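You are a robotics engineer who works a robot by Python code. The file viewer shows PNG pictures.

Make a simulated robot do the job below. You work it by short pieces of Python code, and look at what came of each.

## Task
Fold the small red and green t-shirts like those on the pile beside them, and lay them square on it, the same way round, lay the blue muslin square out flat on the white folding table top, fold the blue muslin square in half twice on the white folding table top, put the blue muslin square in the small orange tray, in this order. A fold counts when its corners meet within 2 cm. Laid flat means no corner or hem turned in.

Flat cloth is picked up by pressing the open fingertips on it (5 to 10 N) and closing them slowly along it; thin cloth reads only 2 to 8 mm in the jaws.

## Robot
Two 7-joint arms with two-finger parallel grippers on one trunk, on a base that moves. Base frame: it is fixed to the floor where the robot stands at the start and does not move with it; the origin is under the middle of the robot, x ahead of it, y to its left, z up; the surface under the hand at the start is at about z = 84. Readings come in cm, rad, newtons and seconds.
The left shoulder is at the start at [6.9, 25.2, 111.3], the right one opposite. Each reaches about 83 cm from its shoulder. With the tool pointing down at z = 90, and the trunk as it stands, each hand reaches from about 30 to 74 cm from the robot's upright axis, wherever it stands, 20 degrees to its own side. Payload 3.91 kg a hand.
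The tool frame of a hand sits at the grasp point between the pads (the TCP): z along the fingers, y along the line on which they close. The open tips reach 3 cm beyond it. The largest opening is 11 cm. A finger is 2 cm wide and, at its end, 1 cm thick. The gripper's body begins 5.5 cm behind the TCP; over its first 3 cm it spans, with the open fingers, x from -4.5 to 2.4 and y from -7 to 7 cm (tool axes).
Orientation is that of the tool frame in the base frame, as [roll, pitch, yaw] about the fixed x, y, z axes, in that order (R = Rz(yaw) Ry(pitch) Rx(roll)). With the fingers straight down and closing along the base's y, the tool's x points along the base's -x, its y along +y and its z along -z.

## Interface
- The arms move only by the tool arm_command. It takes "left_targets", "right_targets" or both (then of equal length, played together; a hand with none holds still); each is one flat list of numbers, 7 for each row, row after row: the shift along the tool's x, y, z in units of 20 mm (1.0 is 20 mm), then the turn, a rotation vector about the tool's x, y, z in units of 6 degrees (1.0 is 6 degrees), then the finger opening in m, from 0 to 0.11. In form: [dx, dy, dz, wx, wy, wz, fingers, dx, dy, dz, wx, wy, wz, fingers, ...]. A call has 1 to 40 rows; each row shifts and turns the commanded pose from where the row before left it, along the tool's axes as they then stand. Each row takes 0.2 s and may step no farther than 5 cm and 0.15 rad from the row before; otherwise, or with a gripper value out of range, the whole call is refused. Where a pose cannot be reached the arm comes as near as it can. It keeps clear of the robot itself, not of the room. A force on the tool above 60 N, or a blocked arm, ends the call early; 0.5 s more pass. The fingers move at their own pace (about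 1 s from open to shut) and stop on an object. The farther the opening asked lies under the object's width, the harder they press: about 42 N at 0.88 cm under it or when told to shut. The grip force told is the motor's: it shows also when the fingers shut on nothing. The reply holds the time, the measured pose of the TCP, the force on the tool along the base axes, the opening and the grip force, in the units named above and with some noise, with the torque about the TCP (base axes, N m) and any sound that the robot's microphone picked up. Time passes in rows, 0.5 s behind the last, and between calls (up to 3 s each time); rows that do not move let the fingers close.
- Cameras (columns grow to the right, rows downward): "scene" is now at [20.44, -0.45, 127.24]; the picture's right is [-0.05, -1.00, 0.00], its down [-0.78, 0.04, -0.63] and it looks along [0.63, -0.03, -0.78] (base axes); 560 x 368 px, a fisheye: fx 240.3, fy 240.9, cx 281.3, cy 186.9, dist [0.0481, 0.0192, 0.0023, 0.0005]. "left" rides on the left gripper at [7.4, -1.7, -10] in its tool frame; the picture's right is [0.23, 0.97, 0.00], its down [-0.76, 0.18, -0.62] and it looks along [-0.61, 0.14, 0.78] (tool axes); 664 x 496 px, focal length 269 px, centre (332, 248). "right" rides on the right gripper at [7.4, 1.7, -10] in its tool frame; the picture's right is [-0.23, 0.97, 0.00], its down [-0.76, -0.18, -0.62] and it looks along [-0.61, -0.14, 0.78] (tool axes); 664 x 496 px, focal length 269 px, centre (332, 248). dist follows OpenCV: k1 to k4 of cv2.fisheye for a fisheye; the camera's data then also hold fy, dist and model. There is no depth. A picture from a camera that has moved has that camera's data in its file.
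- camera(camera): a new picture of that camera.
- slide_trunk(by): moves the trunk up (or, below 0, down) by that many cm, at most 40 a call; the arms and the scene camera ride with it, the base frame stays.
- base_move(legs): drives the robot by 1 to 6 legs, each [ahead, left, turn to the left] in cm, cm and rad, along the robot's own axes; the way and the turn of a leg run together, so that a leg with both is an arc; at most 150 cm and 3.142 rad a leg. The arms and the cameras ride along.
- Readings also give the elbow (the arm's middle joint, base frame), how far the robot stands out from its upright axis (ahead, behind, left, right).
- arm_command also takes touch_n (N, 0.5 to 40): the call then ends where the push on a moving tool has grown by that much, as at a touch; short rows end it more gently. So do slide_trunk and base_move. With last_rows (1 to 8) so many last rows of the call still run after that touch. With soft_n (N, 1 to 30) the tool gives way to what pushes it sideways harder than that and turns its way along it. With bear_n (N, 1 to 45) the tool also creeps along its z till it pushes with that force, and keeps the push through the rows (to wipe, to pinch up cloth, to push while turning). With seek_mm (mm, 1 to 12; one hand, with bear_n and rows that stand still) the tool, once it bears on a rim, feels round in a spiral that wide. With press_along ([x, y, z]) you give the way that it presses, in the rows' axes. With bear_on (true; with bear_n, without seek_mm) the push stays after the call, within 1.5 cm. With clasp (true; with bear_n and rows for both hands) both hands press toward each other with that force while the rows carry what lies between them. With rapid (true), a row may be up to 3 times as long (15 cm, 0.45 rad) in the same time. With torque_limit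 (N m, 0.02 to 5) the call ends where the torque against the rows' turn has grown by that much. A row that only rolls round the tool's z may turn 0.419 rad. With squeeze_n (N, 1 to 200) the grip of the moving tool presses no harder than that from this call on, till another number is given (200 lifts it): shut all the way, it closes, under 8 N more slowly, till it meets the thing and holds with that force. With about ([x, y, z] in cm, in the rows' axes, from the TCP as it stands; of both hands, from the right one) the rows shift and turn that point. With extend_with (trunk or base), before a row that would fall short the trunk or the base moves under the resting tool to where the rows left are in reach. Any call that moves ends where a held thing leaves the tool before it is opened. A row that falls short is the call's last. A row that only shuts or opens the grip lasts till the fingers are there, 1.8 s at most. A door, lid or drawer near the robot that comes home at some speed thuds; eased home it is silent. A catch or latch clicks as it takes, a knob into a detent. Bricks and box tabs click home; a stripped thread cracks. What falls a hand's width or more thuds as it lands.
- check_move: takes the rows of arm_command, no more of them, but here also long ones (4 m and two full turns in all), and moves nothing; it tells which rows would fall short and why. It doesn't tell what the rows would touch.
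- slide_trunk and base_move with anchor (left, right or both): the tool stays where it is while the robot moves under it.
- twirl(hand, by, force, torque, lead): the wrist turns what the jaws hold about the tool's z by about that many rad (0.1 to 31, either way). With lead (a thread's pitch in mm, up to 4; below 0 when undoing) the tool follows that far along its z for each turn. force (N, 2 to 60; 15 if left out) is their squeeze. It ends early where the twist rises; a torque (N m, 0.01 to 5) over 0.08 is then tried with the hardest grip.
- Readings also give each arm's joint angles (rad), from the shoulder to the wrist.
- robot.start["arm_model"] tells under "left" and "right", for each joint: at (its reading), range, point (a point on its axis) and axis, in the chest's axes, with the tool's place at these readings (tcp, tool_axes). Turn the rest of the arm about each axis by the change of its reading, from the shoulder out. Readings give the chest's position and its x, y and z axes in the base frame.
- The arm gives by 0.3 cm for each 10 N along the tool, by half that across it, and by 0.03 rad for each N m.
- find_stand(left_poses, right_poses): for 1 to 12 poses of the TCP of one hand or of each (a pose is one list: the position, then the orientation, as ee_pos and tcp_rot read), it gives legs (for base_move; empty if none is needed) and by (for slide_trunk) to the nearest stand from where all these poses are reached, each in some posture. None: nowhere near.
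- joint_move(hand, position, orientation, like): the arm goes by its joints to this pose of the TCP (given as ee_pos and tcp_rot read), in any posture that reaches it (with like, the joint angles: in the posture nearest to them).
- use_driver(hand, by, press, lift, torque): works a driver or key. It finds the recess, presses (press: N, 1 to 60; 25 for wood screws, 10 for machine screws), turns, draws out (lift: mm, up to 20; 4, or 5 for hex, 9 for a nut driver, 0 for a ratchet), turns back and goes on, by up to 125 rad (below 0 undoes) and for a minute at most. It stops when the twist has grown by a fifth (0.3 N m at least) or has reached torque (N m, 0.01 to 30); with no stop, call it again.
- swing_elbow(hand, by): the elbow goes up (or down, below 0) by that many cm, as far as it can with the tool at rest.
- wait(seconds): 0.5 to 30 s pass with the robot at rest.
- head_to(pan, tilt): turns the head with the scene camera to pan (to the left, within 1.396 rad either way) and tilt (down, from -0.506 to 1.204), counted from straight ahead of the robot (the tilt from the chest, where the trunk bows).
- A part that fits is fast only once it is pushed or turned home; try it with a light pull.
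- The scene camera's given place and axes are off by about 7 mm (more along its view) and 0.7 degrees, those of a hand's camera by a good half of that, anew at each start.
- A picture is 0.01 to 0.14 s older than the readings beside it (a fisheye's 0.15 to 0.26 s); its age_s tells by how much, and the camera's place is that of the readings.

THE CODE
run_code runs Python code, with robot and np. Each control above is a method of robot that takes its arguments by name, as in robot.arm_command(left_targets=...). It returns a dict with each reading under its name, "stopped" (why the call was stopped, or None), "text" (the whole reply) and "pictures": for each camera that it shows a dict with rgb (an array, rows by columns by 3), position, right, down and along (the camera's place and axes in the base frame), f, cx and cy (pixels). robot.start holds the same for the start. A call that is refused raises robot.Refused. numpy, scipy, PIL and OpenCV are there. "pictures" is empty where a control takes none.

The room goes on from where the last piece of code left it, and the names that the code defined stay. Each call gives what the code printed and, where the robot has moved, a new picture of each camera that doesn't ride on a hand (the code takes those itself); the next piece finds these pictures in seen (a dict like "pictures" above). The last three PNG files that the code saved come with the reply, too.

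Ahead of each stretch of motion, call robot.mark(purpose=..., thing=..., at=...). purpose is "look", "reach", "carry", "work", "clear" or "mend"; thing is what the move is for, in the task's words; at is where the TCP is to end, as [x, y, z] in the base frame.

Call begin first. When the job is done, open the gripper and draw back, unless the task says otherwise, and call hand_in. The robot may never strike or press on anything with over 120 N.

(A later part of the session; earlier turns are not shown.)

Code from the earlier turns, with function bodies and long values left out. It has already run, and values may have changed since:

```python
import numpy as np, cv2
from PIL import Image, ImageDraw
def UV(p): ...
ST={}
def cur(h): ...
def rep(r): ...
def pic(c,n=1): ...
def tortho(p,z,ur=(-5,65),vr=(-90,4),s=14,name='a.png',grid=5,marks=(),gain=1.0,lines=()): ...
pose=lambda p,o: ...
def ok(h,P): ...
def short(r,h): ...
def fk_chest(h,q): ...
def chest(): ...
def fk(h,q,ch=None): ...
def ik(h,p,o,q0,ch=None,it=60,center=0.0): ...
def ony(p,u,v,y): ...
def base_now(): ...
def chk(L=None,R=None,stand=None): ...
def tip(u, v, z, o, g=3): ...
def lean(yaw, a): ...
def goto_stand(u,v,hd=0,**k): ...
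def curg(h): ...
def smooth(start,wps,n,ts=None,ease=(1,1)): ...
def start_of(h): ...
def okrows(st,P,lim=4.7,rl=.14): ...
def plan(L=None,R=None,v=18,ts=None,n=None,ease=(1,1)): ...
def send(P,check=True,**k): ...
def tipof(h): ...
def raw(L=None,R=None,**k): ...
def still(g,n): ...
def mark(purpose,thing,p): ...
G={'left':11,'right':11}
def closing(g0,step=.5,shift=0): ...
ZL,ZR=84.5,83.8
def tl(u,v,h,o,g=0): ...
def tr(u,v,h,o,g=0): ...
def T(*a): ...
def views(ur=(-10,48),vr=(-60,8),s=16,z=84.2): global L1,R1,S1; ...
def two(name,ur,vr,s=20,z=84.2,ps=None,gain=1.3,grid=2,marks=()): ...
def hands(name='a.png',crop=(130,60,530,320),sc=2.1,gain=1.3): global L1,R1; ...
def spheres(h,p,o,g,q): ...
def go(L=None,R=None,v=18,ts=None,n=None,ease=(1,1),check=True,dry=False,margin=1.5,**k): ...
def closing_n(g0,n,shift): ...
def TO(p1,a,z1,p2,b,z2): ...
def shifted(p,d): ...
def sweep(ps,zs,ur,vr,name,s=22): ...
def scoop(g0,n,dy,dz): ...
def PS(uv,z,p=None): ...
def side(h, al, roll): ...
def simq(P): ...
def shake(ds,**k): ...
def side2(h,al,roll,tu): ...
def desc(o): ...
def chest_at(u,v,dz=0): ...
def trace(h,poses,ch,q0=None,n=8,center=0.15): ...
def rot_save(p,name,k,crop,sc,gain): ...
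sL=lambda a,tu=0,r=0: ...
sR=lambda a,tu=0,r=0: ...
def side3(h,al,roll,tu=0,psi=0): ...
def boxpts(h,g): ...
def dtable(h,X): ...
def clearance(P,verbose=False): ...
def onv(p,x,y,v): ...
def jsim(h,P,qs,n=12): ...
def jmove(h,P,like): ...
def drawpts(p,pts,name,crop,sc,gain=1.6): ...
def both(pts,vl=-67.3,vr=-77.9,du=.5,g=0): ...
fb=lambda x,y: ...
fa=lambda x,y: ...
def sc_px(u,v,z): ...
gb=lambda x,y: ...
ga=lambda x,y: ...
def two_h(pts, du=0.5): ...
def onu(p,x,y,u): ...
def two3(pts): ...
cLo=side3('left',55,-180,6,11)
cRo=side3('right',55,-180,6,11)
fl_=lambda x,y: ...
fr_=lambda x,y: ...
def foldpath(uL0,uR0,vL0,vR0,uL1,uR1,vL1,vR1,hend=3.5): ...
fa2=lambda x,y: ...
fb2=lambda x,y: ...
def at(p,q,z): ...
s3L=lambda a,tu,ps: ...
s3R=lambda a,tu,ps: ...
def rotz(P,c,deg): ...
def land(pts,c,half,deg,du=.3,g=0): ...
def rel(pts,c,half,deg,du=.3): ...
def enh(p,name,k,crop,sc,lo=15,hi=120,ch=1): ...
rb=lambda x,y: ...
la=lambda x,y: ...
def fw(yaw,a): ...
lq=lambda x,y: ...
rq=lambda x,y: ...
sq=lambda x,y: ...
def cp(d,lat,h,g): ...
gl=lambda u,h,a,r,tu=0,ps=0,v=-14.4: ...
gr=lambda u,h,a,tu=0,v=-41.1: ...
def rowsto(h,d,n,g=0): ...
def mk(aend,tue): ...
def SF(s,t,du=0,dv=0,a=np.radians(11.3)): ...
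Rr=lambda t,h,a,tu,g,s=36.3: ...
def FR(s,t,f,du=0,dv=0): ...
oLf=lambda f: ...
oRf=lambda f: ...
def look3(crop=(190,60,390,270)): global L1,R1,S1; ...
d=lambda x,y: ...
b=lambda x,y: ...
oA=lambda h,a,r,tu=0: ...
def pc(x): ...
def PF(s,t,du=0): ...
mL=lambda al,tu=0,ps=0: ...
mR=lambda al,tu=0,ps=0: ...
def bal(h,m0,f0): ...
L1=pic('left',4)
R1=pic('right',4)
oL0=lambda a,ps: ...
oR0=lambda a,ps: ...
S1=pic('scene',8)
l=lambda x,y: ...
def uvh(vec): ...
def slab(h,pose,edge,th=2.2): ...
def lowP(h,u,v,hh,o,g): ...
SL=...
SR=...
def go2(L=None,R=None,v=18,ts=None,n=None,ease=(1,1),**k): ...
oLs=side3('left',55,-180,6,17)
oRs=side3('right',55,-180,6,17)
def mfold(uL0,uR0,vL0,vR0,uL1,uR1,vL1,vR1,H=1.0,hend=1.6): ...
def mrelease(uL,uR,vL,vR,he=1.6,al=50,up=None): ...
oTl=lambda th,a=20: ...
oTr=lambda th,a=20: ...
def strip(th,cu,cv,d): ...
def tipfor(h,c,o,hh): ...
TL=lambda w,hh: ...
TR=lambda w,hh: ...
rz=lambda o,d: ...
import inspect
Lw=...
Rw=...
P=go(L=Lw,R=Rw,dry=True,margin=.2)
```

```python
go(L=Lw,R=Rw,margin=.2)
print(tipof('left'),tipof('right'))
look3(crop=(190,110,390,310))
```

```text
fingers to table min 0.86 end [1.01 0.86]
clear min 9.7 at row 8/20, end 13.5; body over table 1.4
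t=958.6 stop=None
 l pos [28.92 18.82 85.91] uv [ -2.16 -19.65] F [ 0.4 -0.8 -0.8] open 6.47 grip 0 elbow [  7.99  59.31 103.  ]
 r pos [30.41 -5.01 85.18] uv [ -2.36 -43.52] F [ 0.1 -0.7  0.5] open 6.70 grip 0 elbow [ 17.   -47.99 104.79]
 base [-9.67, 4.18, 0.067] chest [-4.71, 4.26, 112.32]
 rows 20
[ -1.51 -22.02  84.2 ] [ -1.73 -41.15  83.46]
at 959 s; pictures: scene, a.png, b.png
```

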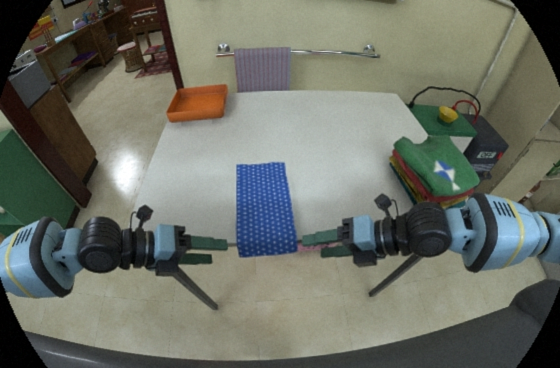

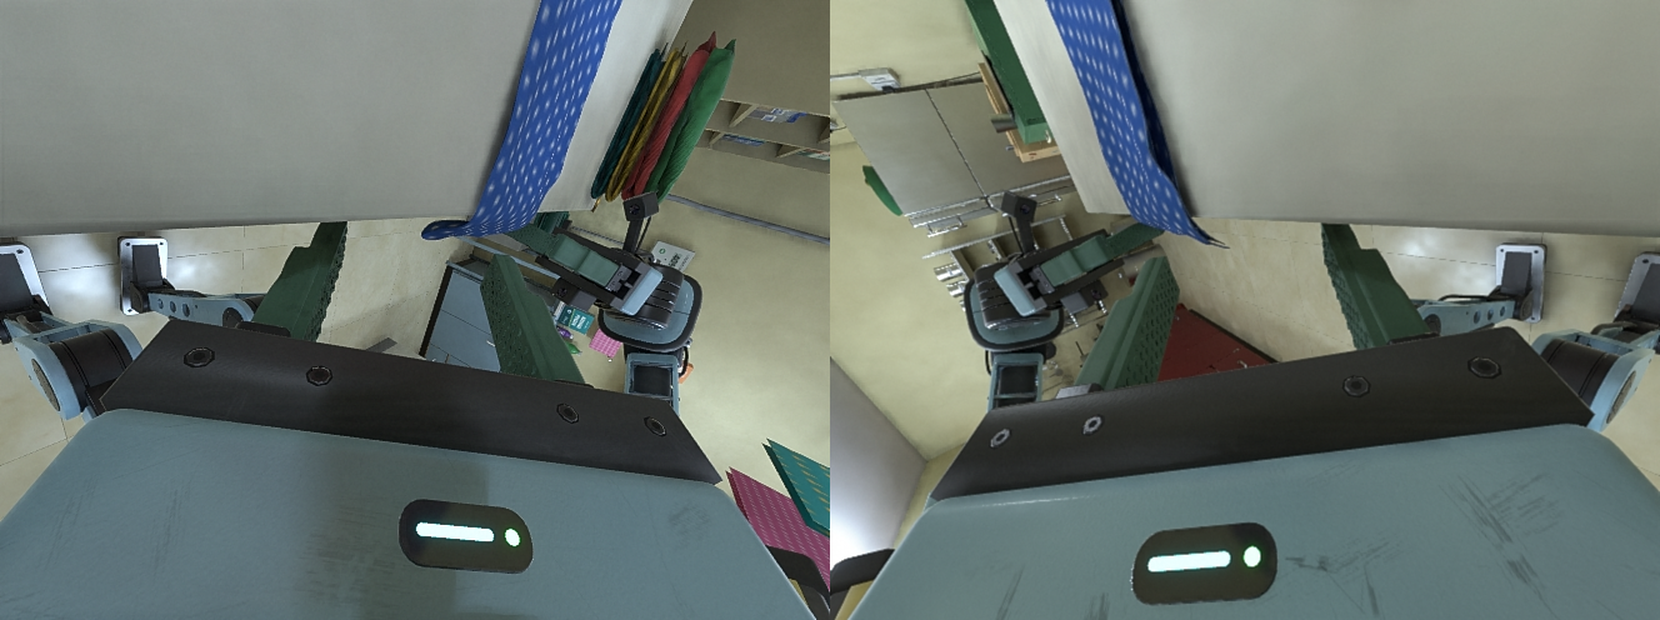

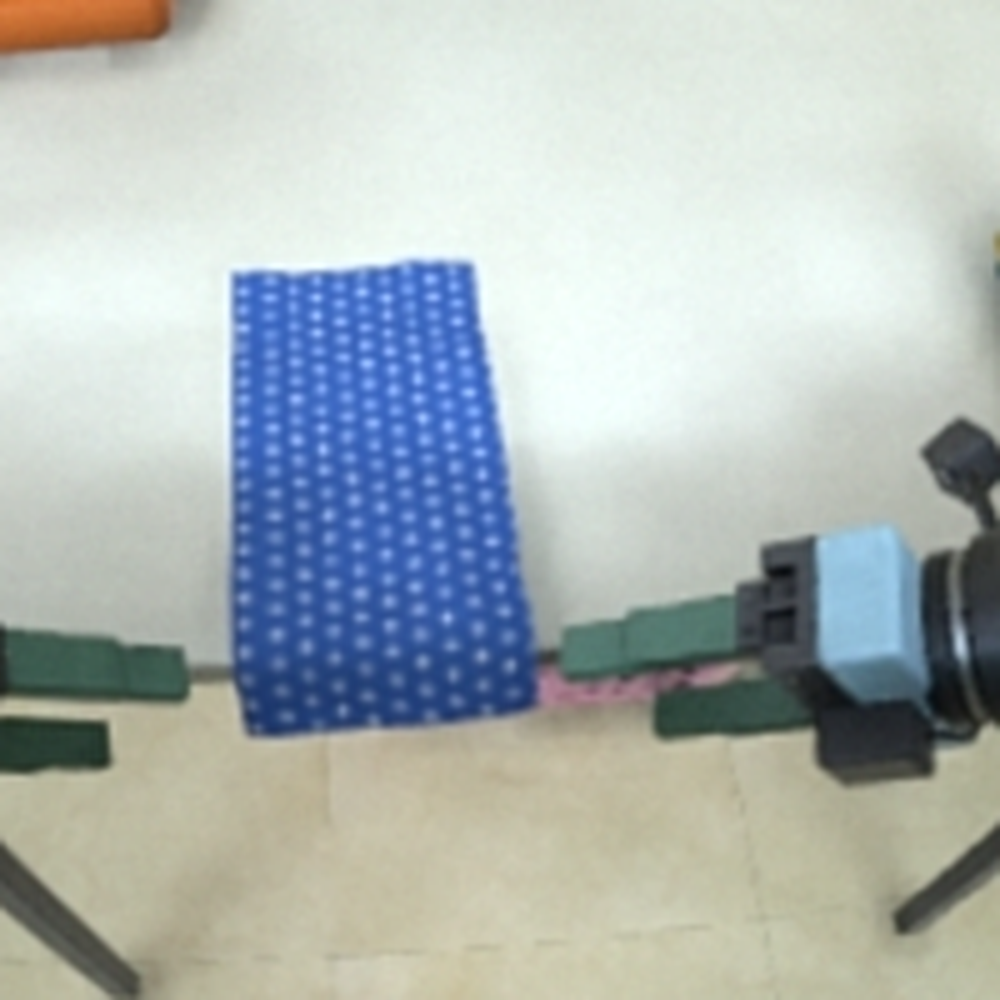

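```python
def zoom2(cl,cr,sc=6,name='a.png',gain=1.4):
    ims=[Image.fromarray(np.clip(p['rgb']*gain,0,255).astype(np.uint8)).crop(c).resize(((c[2]-c[0])*sc,(c[3]-c[1])*sc),Image.LANCZOS) for p,c in((L1,cl),(R1,cr))]
    Wd=sum(i.width for i in ims);Hh=max(i.height for i in ims);im=Image.new('RGB',(Wd,Hh));im.paste(ims[0],(0,0));im.paste(ims[1],(ims[0].width,0));im.save(name)
zoom2((320,130,460,230),(220,120,360,220))
rot_save(S1,'b.png',0,(220,220,320,270),12,1.2)
```

```text
at 959 s; pictures: a.png, b.png
```

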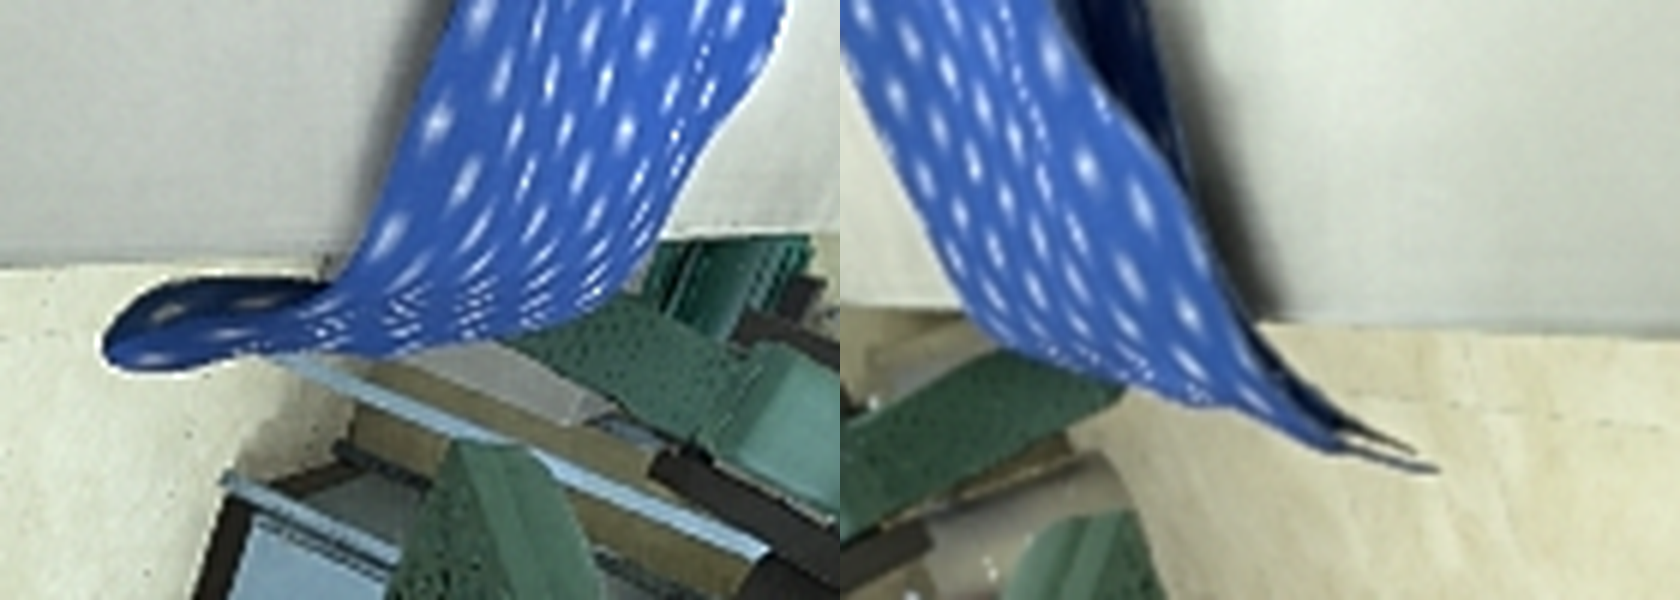

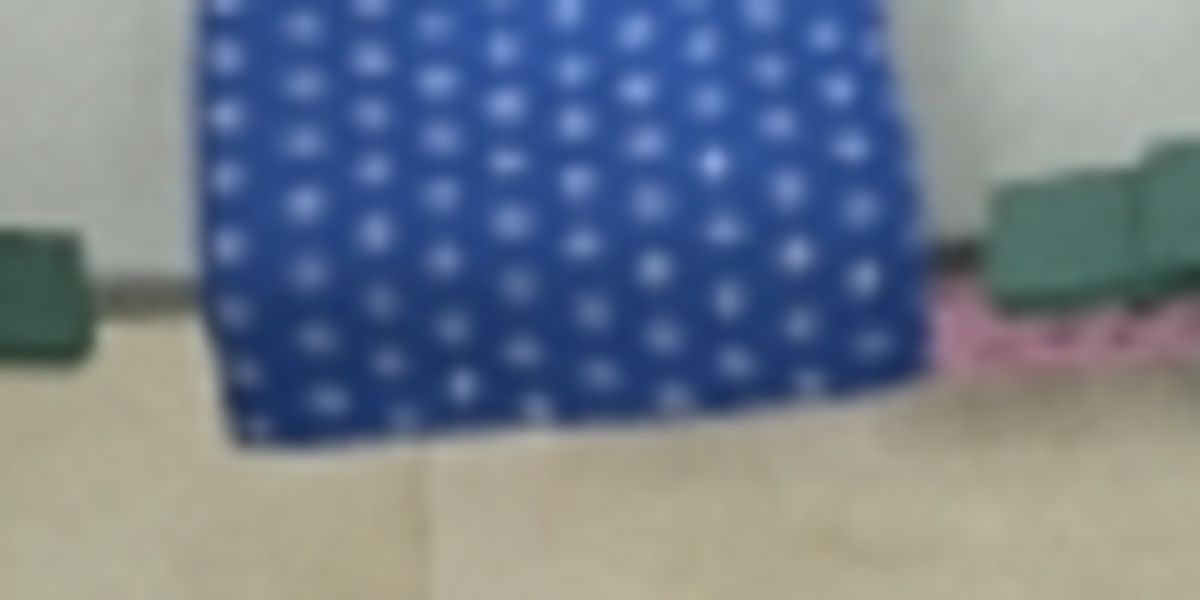

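```python
def pl(x,y): return (320+x/6,130+y/6)
def pr(x,y): return (220+(x-840)/6,120+y/6)
def ps(x,y): return (220+x/12,220+y/12)
print('L edge pts',[onu(L1,*pl(x,y),0.2) for x,y in[(10,268),(300,258)]], at(L1,pl(10,268),84.4),at(L1,pl(300,258),84.4))
print('R edge pts',at(R1,pr(1660,335),83.7),at(R1,pr(1290,322),83.7))
for v in(-25.3,-25.8,-26.3):
    print('L',v,[onv(L1,*pl(x,y),v) for x,y in[(104,350),(190,280),(330,285),(385,190),(450,10)]])
for v in(-37.3,-37.8,-38.3):
    print('R',v,[onv(R1,*pr(x,y),v) for x,y in[(1438,468),(1415,450),(1340,435),(1245,335),(1190,190)]])
print('tri L',T((L1,*pl(104,350)),(S1,*ps(240,448))) if True else '')
```

```text
L edge pts [array([  0.2 , -19.59,   0.92]), array([  0.2 , -25.1 ,   0.84])] [  0.1 -19.9] [  0.2 -25.4]
R edge pts [  0.5 -44.8] [  0.4 -38.7]
L -25.3 [array([ -1.51, -25.3 ,  -1.18]), array([ -0.44, -25.3 ,  -0.39]), array([  0.02, -25.3 ,   1.17]), array([  1.07, -25.3 ,   1.41]), array([  2.8 , -25.3 ,   1.45])]
L -25.8 [array([ -1.63, -25.8 ,  -1.45]), array([ -0.53, -25.8 ,  -0.63]), array([ -0.05, -25.8 ,   0.97]), array([  1.03, -25.8 ,   1.22]), array([  2.81, -25.8 ,   1.26])]
L -26.3 [array([ -1.76, -26.3 ,  -1.71]), array([ -0.62, -26.3 ,  -0.88]), array([ -0.13, -26.3 ,   0.78]), array([  0.98, -26.3 ,   1.03]), array([  2.82, -26.3 ,   1.08])]
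R -37.3 [array([ -1.91, -37.3 ,  -1.83]), array([ -1.61, -37.3 ,  -1.61]), array([ -1.12, -37.3 ,  -0.77]), array([  0.24, -37.3 ,  -0.07]), array([  1.77, -37.3 ,   0.01])]
R -37.8 [array([ -1.77, -37.8 ,  -1.58]), array([ -1.48, -37.8 ,  -1.37]), array([ -1.01, -37.8 ,  -0.56]), array([  0.32, -37.8 ,   0.12]), array([  1.8, -37.8,   0.2])]
R -38.3 [array([ -1.63, -38.3 ,  -1.34]), array([ -1.34, -38.3 ,  -1.13]), array([ -0.89, -38.3 ,  -0.34]), array([  0.39, -38.3 ,   0.32]), array([  1.83, -38.3 ,   0.39])]
tri L (array([ -2.15, -26.42,  81.73]), array([0.38, 0.38]))
at 959 s; pictures: none, as the robot has not moved
```

```python
SL=[(-1.3,-23.6,-3.9,6.5),(-0.98,-27.9,-4.05,6.3),(-1.2,-28.0,-3.2,5.2),(-1.65,-28.0,-2.1,3.7),(-1.8,-28.0,-1.0,2.1),(-1.75,-28.0,-0.3,.8),(-1.7,-28.0,0,0)]
SR=[(-1.5,-40.5,-3.4,6.0),(-1.1,-35.6,-3.45,5.6),(-1.2,-35.6,-2.7,4.7),(-1.5,-35.6,-1.8,3.3),(-1.6,-35.6,-0.9,1.9),(-1.55,-35.6,-0.3,.8),(-1.5,-35.6,0,0)]
PL=[lowP('left',u,v,h,oLs,g) for u,v,h,g in SL];PR=[lowP('right',u,v,h,oRs,g) for u,v,h,g in SR]
PL2=[lowP('left',u,v,h,cLo,g) for u,v,h,g in SL];PR2=[lowP('right',u,v,h,cRo,g) for u,v,h,g in SR]
for nm,Pq,h,e in(('Ls',PL,'left',.15),('Lc',PL2,'left',.15),('Rs',PR,'right',.2),('Rc',PR2,'right',.2)):
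    print(nm,[tuple(slab(h,q,e).values()) for q in Pq])
# cross-check finger positions vs edge in scene picture
for nm,q,z in(('Lfar',(82,232),3.2),('Lnear',(95,355),3.2),('Rfar',(992,187),3.2),('Rnear',(995,305),3.2),('edgeL',(150,280),0),('edgeR',(960,240),0)):
    print(nm,at(S1,ps(*q),83.7+z))
for a,b in((PL2,PR2),(PL,PR)):
    P=plan(a[:2],[b[0],b[0]],8,None,5,(1,1));print(clearance(P))
```

```text
Ls [(1.14, 1.82), (0.92, 1.49), (0.73, 1.8), (0.85, 2.36), (1.0, 2.62), (0.95, 2.64), (0.92, 2.62)]
Lc [(0.97, 0.98), (0.73, 0.65), (0.63, 0.9), (0.82, 1.38), (0.97, 1.57), (0.92, 1.54), (0.89, 1.5)]
Rs [(1.13, 2.12), (0.8, 1.73), (0.54, 1.9), (0.75, 2.29), (0.85, 2.48), (0.8, 2.49), (0.78, 2.48)]
Rc [(1.03, 1.25), (0.67, 0.84), (0.52, 0.97), (0.72, 1.3), (0.82, 1.43), (0.77, 1.39), (0.74, 1.35)]
Lfar [ -1.  -24.5]
Lnear [ -3.1 -24.8]
Rfar [ -1.  -38.7]
Rnear [ -3.1 -38.5]
edgeL [ -0.3 -25. ]
edgeR [ -0.4 -38.5]
fingers to table min 0.30 end [0.3  0.47]
(array([12.08,  9.29,  6.67,  4.58,  3.68]), np.float64(0.8191422071789902))
fingers to table min 0.33 end [0.33 0.5 ]
(array([12.08,  9.32,  6.7 ,  4.61,  3.7 ]), np.float64(1.3975384046660013))
at 959 s; pictures: none, as the robot has not moved
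```

```python
mark('reach','blue muslin square near corners',PL[-1])
go2(L=PL[:2],R=[lowP('right',-1.65,-42,-3.2,oRs,6.3),PR[0]],n=6,touch_n=6)
print(tipof('left'),tipof('right'))
S1=pic('scene',4);L1=pic('left',2);R1=pic('right',2)
zoom2((230,110,470,270),(190,110,430,270),sc=4)
rot_save(S1,'b.png',0,(210,215,330,275),10,1.3)
```

```text
fingers to table min 0.33 end [0.33 0.5 ]
clear 3.7 body 1.5
t=962.2 stop=None
 l pos [30.01 11.18 84.72] uv [ -1.61 -27.34] F [ 0.5 -0.8 -0.9] open 6.47 grip 0 elbow [12.69 54.2  97.1 ]
 r pos [30.5  -2.5  84.62] uv [ -2.1  -41.02] F [ 0.1 -0.8  0. ] open 6.10 grip 0 elbow [ 17.61 -46.58 101.61]
 base [-9.67, 4.18, 0.067] chest [-4.72, 4.27, 112.36]
 rows 6
[ -0.73 -29.64  83.  ] [ -1.19 -38.73  82.92]
at 962 s; pictures: scene, a.png, b.png
```

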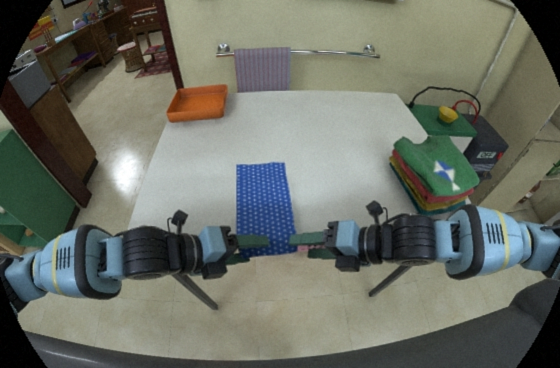

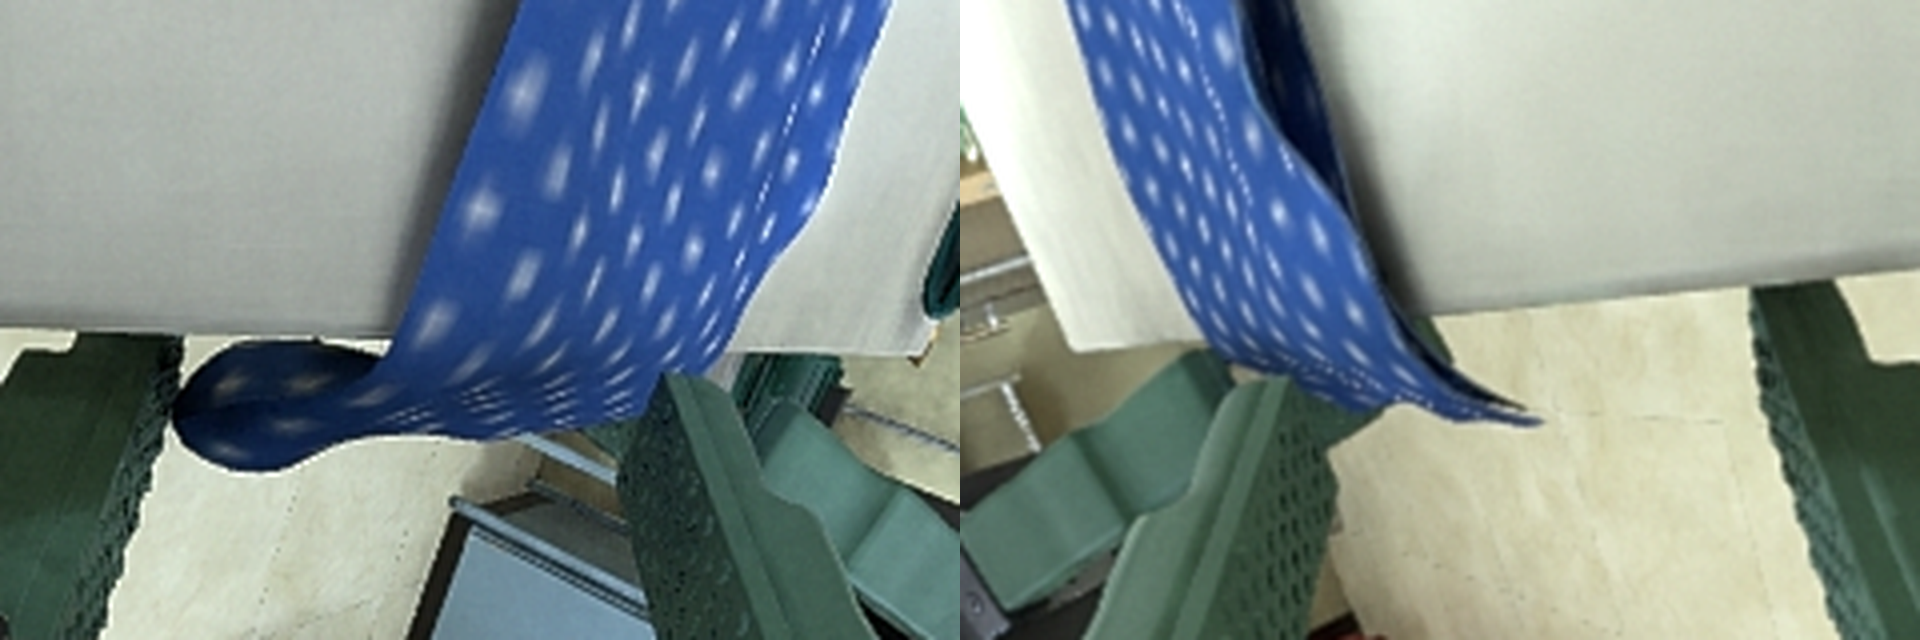

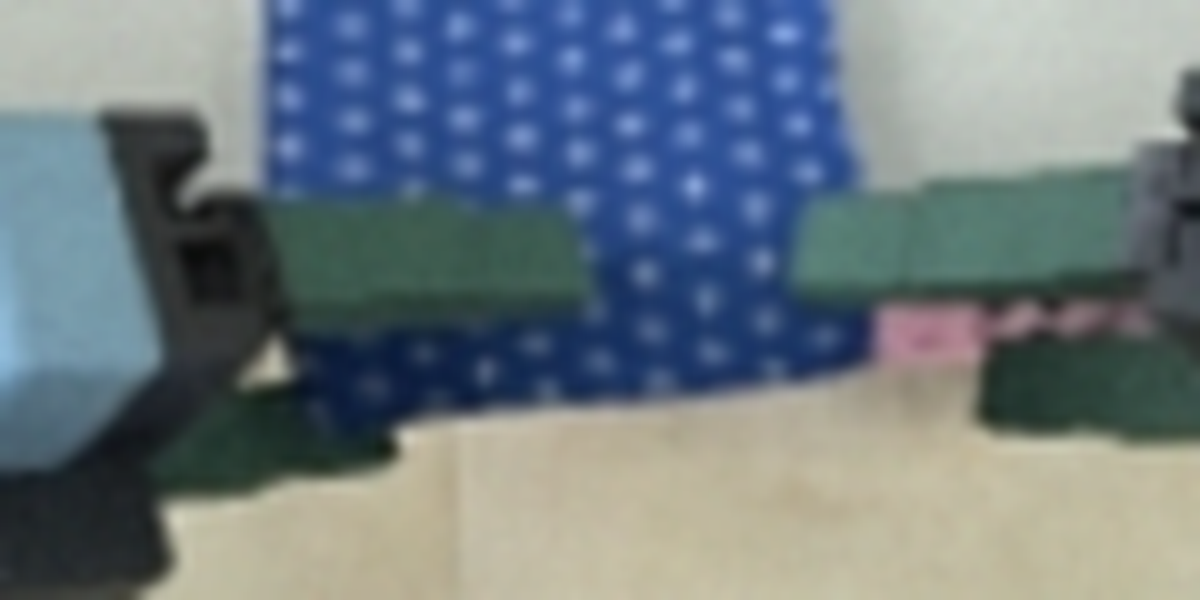

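```python
Rq=[lowP('right',-1.45,-40.0,-3.42,oRs,5.9),lowP('right',-1.35,-39.0,-3.45,oRs,5.8),lowP('right',-1.22,-37.4,-3.45,oRs,5.7),lowP('right',-1.13,-36.1,-3.45,oRs,5.6),PR[1]]
go2(L=PL[2:],R=Rq,n=10,touch_n=6)
print(tipof('left'),tipof('right'))
S1=pic('scene',4);L1=pic('left',2);R1=pic('right',2)
zoom2((230,110,470,270),(190,110,430,270),sc=4)
rot_save(S1,'b.png',0,(210,215,330,275),10,1.3)
```

```text
fingers to table min 0.10 end [1.07 0.1 ]
clear 2.6 body 1.5
t=964.9 stop=None
 l pos [28.87 12.72 86.19] uv [ -2.64 -25.73] F [ 0.  -1.  -0.5] open 0.23 grip 42 elbow [11.29 55.71 98.29]
 r pos [30.5   2.21 84.33] uv [ -1.76 -36.33] F [ 0.1 -0.9 -0.1] open 5.50 grip 0 elbow [ 20.3  -42.9   98.49]
 base [-9.67, 4.18, 0.067] chest [-4.73, 4.26, 112.36]
 rows 10
[ -1.75 -28.03  84.49] [ -0.86 -34.03  82.63]
at 965 s; pictures: scene, a.png, b.png
```

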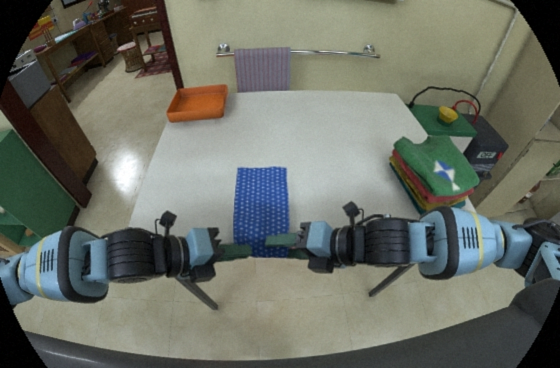

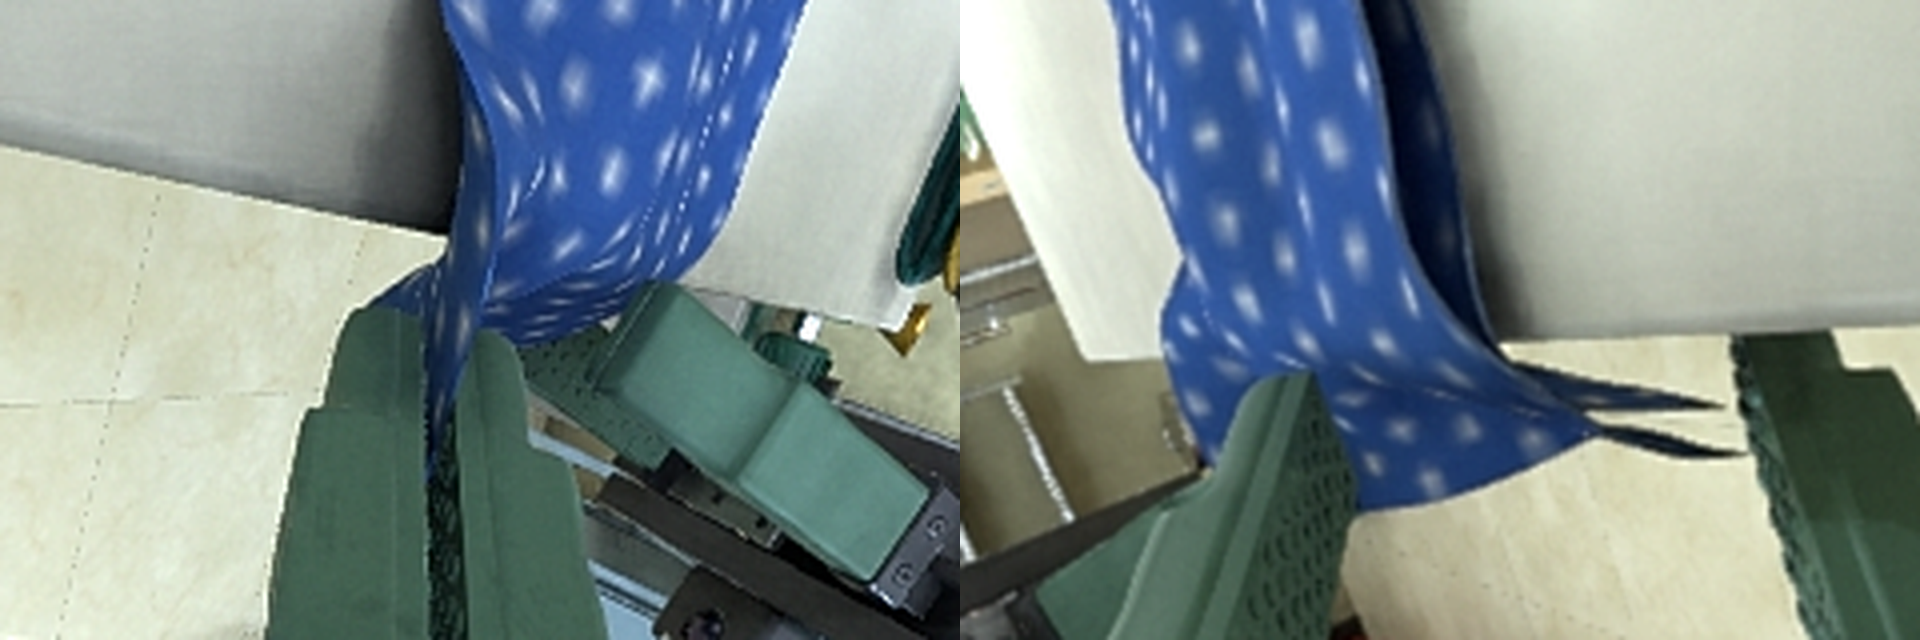

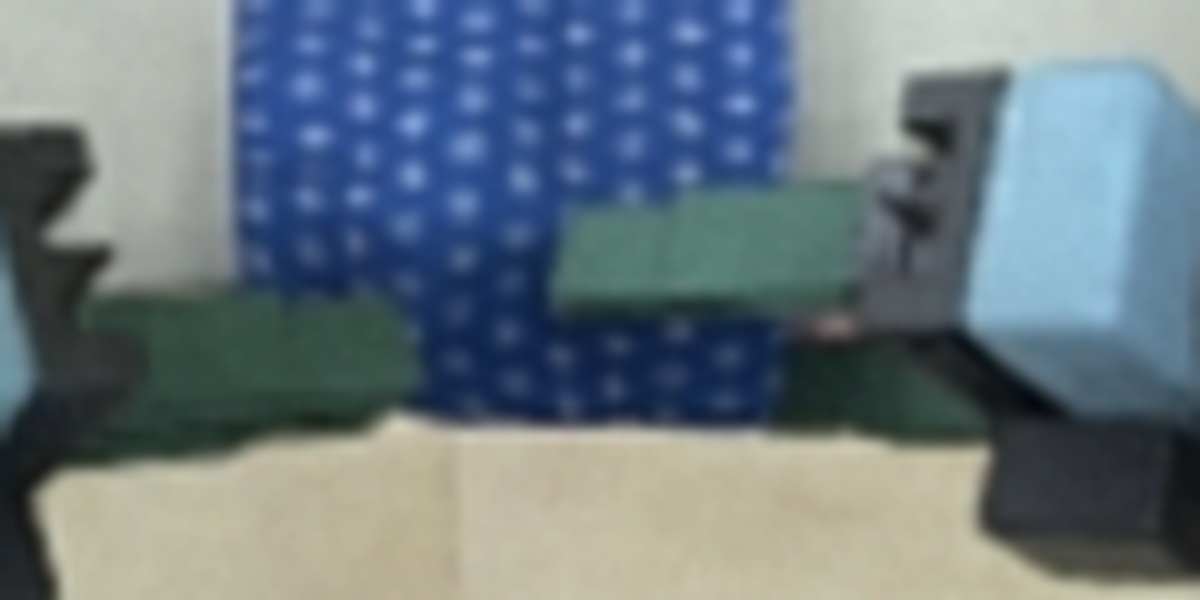

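```python
def pl(x,y): return (230+x/4,110+y/4)
def pr(x,y): return (190+(x-960)/4,110+y/4)
def ps(x,y): return (210+x/10,215+y/10)
print('tri up',T((R1,*pr(1748,453)),(S1,*ps(772,430))))
for v in(-35,-35.5,-36,-36.5):
    print('R',v,[onv(R1,*pr(x,y),v) for x,y in[(1748,453),(1722,407),(1597,432),(1510,362),(1495,340),(1400,240)]])
print('edge',at(R1,pr(1510,340),83.7),at(R1,pr(1900,325),83.7),'cloth side on table',at(R1,pr(1490,330),83.8),at(R1,pr(1460,180),83.8),at(R1,pr(1415,5),83.8))
print('scene side',at(S1,ps(795,100),84.2),at(S1,ps(783,360),83),at(S1,ps(240,100),84.2))
# project own lower finger corners
p,o=cur('right');g=5.5
import itertools
def prj(pic_,X):
    d=X-pic_['position'];return np.round([pic_['cx']+pic_['f']*(d@pic_['right'])/(d@pic_['along']),pic_['cy']+pic_['f']*(d@pic_['down'])/(d@pic_['along'])],1)
for x in(1,-1):
    for z in(3,1.5,0):
        X=p+o.apply([x,g/2,z]);q=prj(R1,X);print(x,z,np.round(np.r_[UV(X),X[2]-83.7],2),(q[0]-190)*4+960,(q[1]-110)*4)
tortho(S1,84.2,name='d.png',ur=(-8,28),vr=(-48,-15),s=25,gain=1.2)
```

```text
tri up (array([ -2.51, -35.81,  80.28]), array([0.12, 0.12]))
R -35 [array([ -2.71, -35.  ,  -3.96]), array([ -1.89, -35.  ,  -3.72]), array([ -1.43, -35.  ,  -1.62]), array([ -0.1 , -35.  ,  -0.69]), array([  0.23, -35.  ,  -0.59]), array([  1.75, -35.  ,   0.2 ])]
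R -35.5 [array([ -2.51, -35.5 ,  -3.58]), array([ -1.73, -35.5 ,  -3.34]), array([ -1.28, -35.5 ,  -1.32]), array([ -0.  , -35.5 ,  -0.44]), array([  0.31, -35.5 ,  -0.34]), array([  1.76, -35.5 ,   0.41])]
R -36 [array([ -2.31, -36.  ,  -3.19]), array([ -1.56, -36.  ,  -2.96]), array([ -1.13, -36.  ,  -1.03]), array([  0.09, -36.  ,  -0.18]), array([  0.39, -36.  ,  -0.09]), array([  1.78, -36.  ,   0.63])]
R -36.5 [array([ -2.11, -36.5 ,  -2.8 ]), array([ -1.4 , -36.5 ,  -2.58]), array([ -0.99, -36.5 ,  -0.74]), array([  0.18, -36.5 ,   0.07]), array([  0.47, -36.5 ,   0.16]), array([  1.8 , -36.5 ,   0.85])]
edge [  0.4 -36.5] [  0.4 -42. ] cloth side on table [  0.6 -36.3] [  2.2 -36.8] [  3.8 -37. ]
scene side [  3.  -36.7] [ -2.2 -36. ] [  3.7 -25.3]
1 3 [ -0.14 -35.89  -3.21] 1704.4 297.20000000000005
1 1.5 [ -0.6  -37.04  -2.36] 1720.8 352.4
1 0 [ -1.05 -38.19  -1.51] 1740.8 418.79999999999995
-1 3 [ -2.04 -35.31  -3.43] 1722.8 425.6
-1 1.5 [ -2.5  -36.46  -2.57] 1739.6 486.79999999999995
-1 0 [ -2.95 -37.61  -1.72] 1759.6 559.6
at 965 s; pictures: d.png
```

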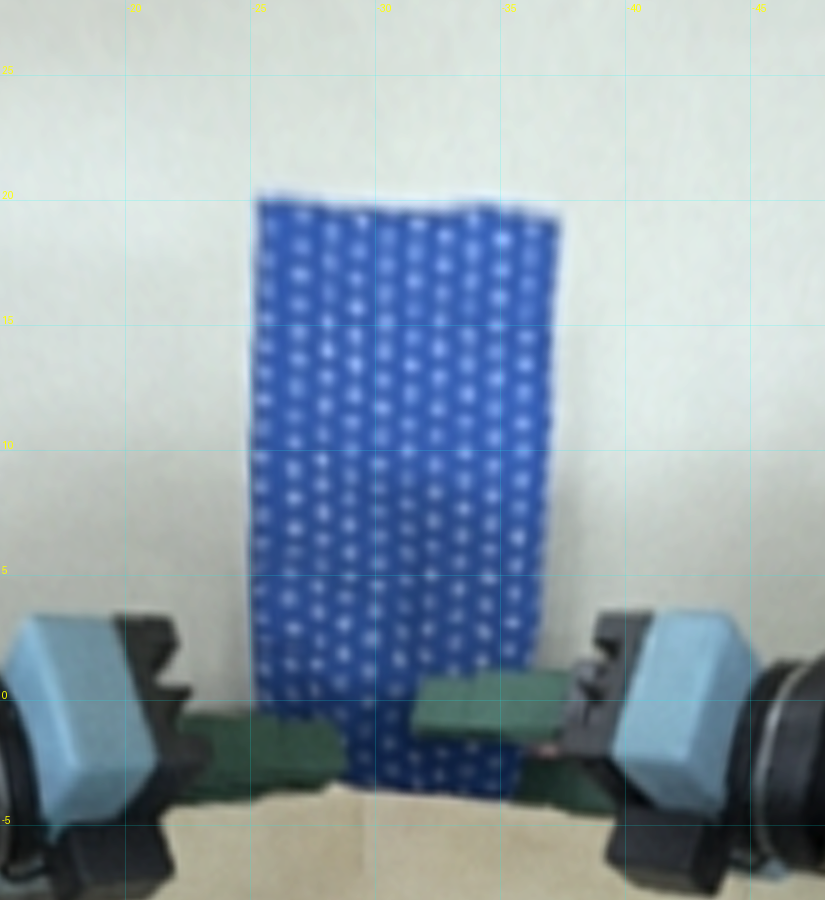

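```python
def tryR(al,tu,ps_,roll=-180):
    o=side3('right',al,roll,tu,ps_);o2=side3('right',(al+55)/2,-180,(tu+6)/2,17)
    SRb=[(-1.15,-35.4,-4.5,6.3,o2),(-1.15,-33.7,-4.7,6.3,o),(-1.35,-33.6,-3.8,5.3,o),(-1.95,-33.6,-2.7,4.0,o),(-2.35,-33.7,-1.5,2.6,o2),(-2.4,-33.8,-.5,1.1,o2),(-2.35,-33.9,0,0,oRs)]
    Pq=[lowP('right',u,v,h,oo,g) for u,v,h,g,oo in SRb]
    print(al,tu,ps_,desc(o));print([tuple(slab('right',q,.25).values()) for q in Pq])
    P=plan(None,Pq,8,None,14,(1,1));cl,low=clearance(P);print(np.round(cl,1),round(low,2))
    return Pq
for a in[(62,8,17),(64,10,17),(66,12,17),(66,14,15)]: Pq=tryR(*a)
```

```text
62 8 17 x[ 0.95 -0.29  0.14] y[-0.02 -0.48 -0.87] z[ 0.32  0.83 -0.46]
[(1.06, 1.78), (1.1, 1.85), (1.21, 2.07), (1.28, 2.69), (1.65, 3.16), (1.7, 3.27), (1.66, 3.37)]
fingers to table min 0.11 end [1.36]
[2.6 2.5 2.3 1.7 1.  1.1 1.5 1.9 2.2 2.6 3.4 3.8 4.  4.1] 1.4
64 10 17 x[ 0.94 -0.29  0.17] y[ 0.02 -0.46 -0.89] z[ 0.34  0.84 -0.43]
[(1.14, 1.85), (1.29, 1.95), (1.34, 2.13), (1.28, 2.71), (1.65, 3.17), (1.7, 3.26), (1.66, 3.37)]
fingers to table min 0.11 end [1.36]
[2.6 2.5 2.4 2.  1.2 1.2 1.8 2.1 2.3 2.7 3.5 3.8 4.  4.1] 1.29
66 12 17 x[ 0.94 -0.29  0.21] y[ 0.06 -0.44 -0.89] z[ 0.35  0.85 -0.4 ]
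[(1.23, 1.93), (1.51, 2.0), (1.35, 2.14), (1.28, 2.66), (1.66, 3.17), (1.71, 3.24), (1.66, 3.37)]
fingers to table min 0.11 end [1.36]
[2.6 2.6 2.4 2.2 1.5 1.2 1.9 2.3 2.4 2.7 3.6 3.8 4.  4.1] 0.99
66 14 15 x[ 0.94 -0.25  0.24] y[ 0.11 -0.45 -0.89] z[ 0.33  0.86 -0.39]
[(1.26, 2.0), (1.68, 1.77), (1.32, 1.86), (1.27, 2.33), (1.66, 3.19), (1.71, 3.24), (1.66, 3.37)]
fingers to table min 0.11 end [1.36]
[2.6 2.5 2.4 2.1 1.5 1.2 1.9 2.3 2.4 2.6 3.6 3.8 4.  4.1] 1.18
at 965 s; pictures: none, as the robot has not moved
```

```python
PRb=tryR(65,12,17)
mark('reach','blue muslin square near right corner',PRb[-1])
go2(R=PRb[:2],n=5,touch_n=6)
print(tipof('left'),tipof('right'))
S1=pic('scene',4);L1=pic('left',2);R1=pic('right',2)
zoom2((230,110,470,270),(190,110,430,270),sc=4)
rot_save(S1,'b.png',0,(210,215,330,275),10,1.3)
```

```text
65 12 17 x[ 0.94 -0.29  0.21] y[ 0.06 -0.46 -0.89] z[ 0.35  0.84 -0.41]
[(1.2, 1.93), (1.45, 2.02), (1.34, 2.16), (1.28, 2.69), (1.66, 3.18), (1.71, 3.25), (1.66, 3.37)]
fingers to table min 0.11 end [1.36]
[2.6 2.5 2.4 2.1 1.3 1.2 1.8 2.2 2.4 2.7 3.6 3.8 4.  4.1] 1.26
fingers to table min 0.11 end [0.16]
clear 1.1 body 1.2
t=966.7 stop=None
 l pos [28.88 12.72 86.19] uv [ -2.63 -25.73] F [ 0.  -1.1 -0.6] open 0.23 grip 42 elbow [11.4  55.7  98.29]
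 r pos [29.77  3.73 83.13] uv [ -2.38 -34.76] F [ 0.4 -0.8 -0.2] open 6.40 grip 0 elbow [ 17.8  -42.6   94.81]
 base [-9.67, 4.18, 0.067] chest [-4.72, 4.27, 112.36]
 rows 5
[ -1.74 -28.03  84.49] [ -1.35 -32.23  81.89]
at 967 s; pictures: scene, a.png, b.png
```

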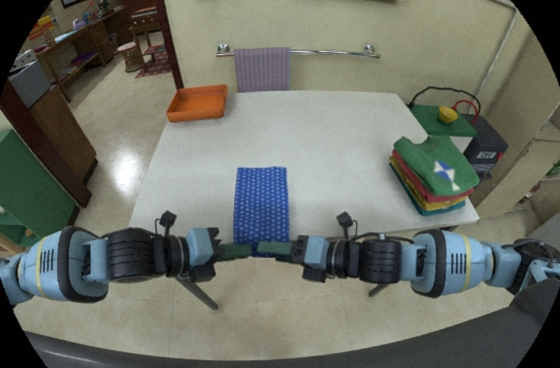

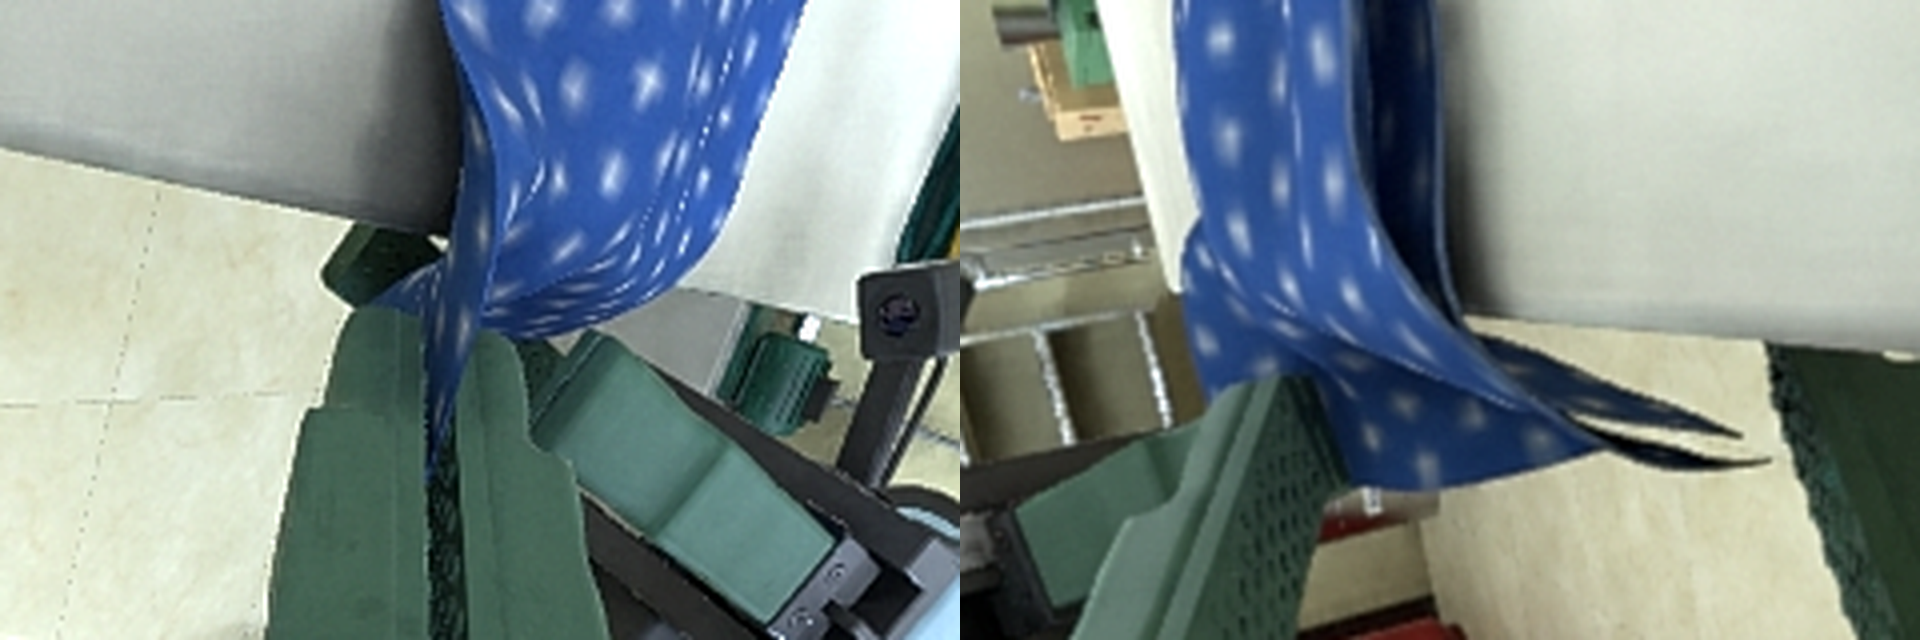

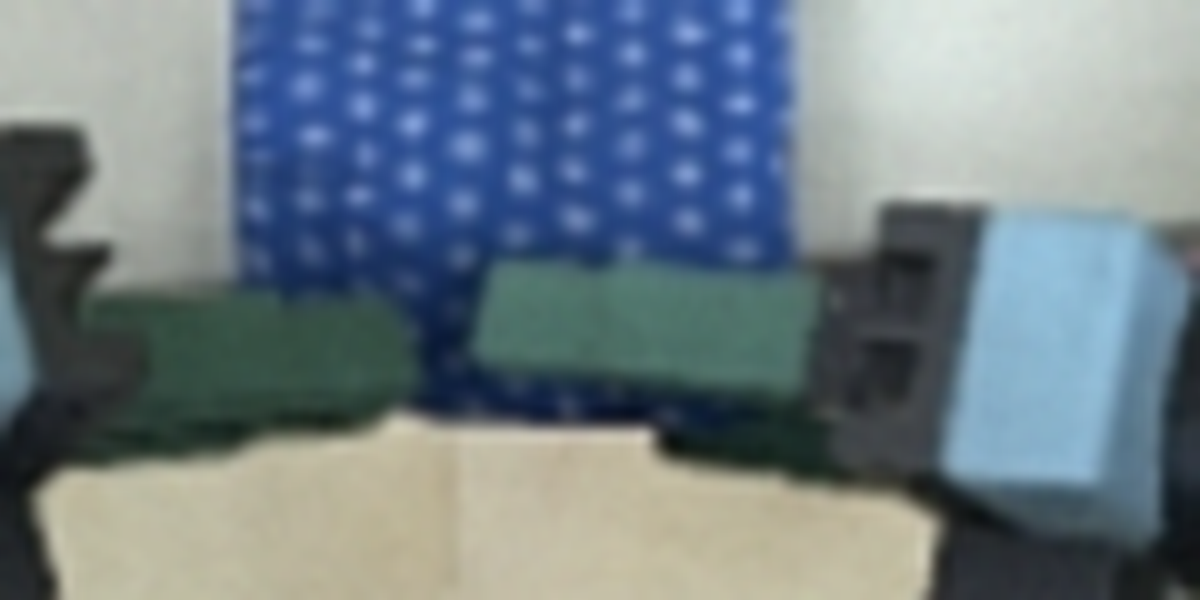

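```python
o65=side3('right',65,-180,12,17);o60=side3('right',60,-180,9,17)
SRc=[(-.75,-33.85,-4.5,6.3,o65),(-.9,-33.75,-3.85,5.8,o65),(-1.6,-33.65,-2.8,4.8,o65),(-2.2,-33.7,-1.6,3.5,o65),(-2.45,-33.7,-.4,2.0,o60),(-2.45,-33.7,.3,.8,o60),(-2.4,-33.7,.55,0,o60)]
PRc=[lowP('right',u,v,h,oo,g) for u,v,h,g,oo in SRc]
print([tuple(slab('right',q,.25).values()) for q in PRc])
go2(R=PRc,n=12,touch_n=6)
print(tipof('left'),tipof('right'))
S1=pic('scene',4);L1=pic('left',2);R1=pic('right',2)
zoom2((230,110,470,290),(190,110,430,290),sc=4)
tortho(S1,84.2,name='d.png',ur=(-8,28),vr=(-48,-15),s=25,gain=1.2)
```

```text
[(1.34, 1.61), (1.03, 1.72), (0.96, 2.34), (1.46, 2.87), (1.76, 3.3), (1.77, 3.32), (1.72, 3.27)]
fingers to table min -0.22 end [1.42]
clear 1.1 body 1.2
t=969.6 stop=None
 l pos [28.88 12.71 86.19] uv [ -2.63 -25.74] F [-0.1 -1.9 -0.5] open 0.23 grip 42 elbow [11.4  55.7  98.29]
 r pos [28.92  2.38 85.88] uv [ -3.33 -36.04] F [ 0.1  0.3 -0.1] open 0.23 grip 42 elbow [ 18.71 -43.71  97.4 ]
 base [-9.67, 4.18, 0.067] chest [-4.72, 4.27, 112.36]
 rows 12
[ -1.74 -28.05  84.5 ] [ -2.35 -33.63  84.39]
at 970 s; pictures: scene, a.png, d.png
```

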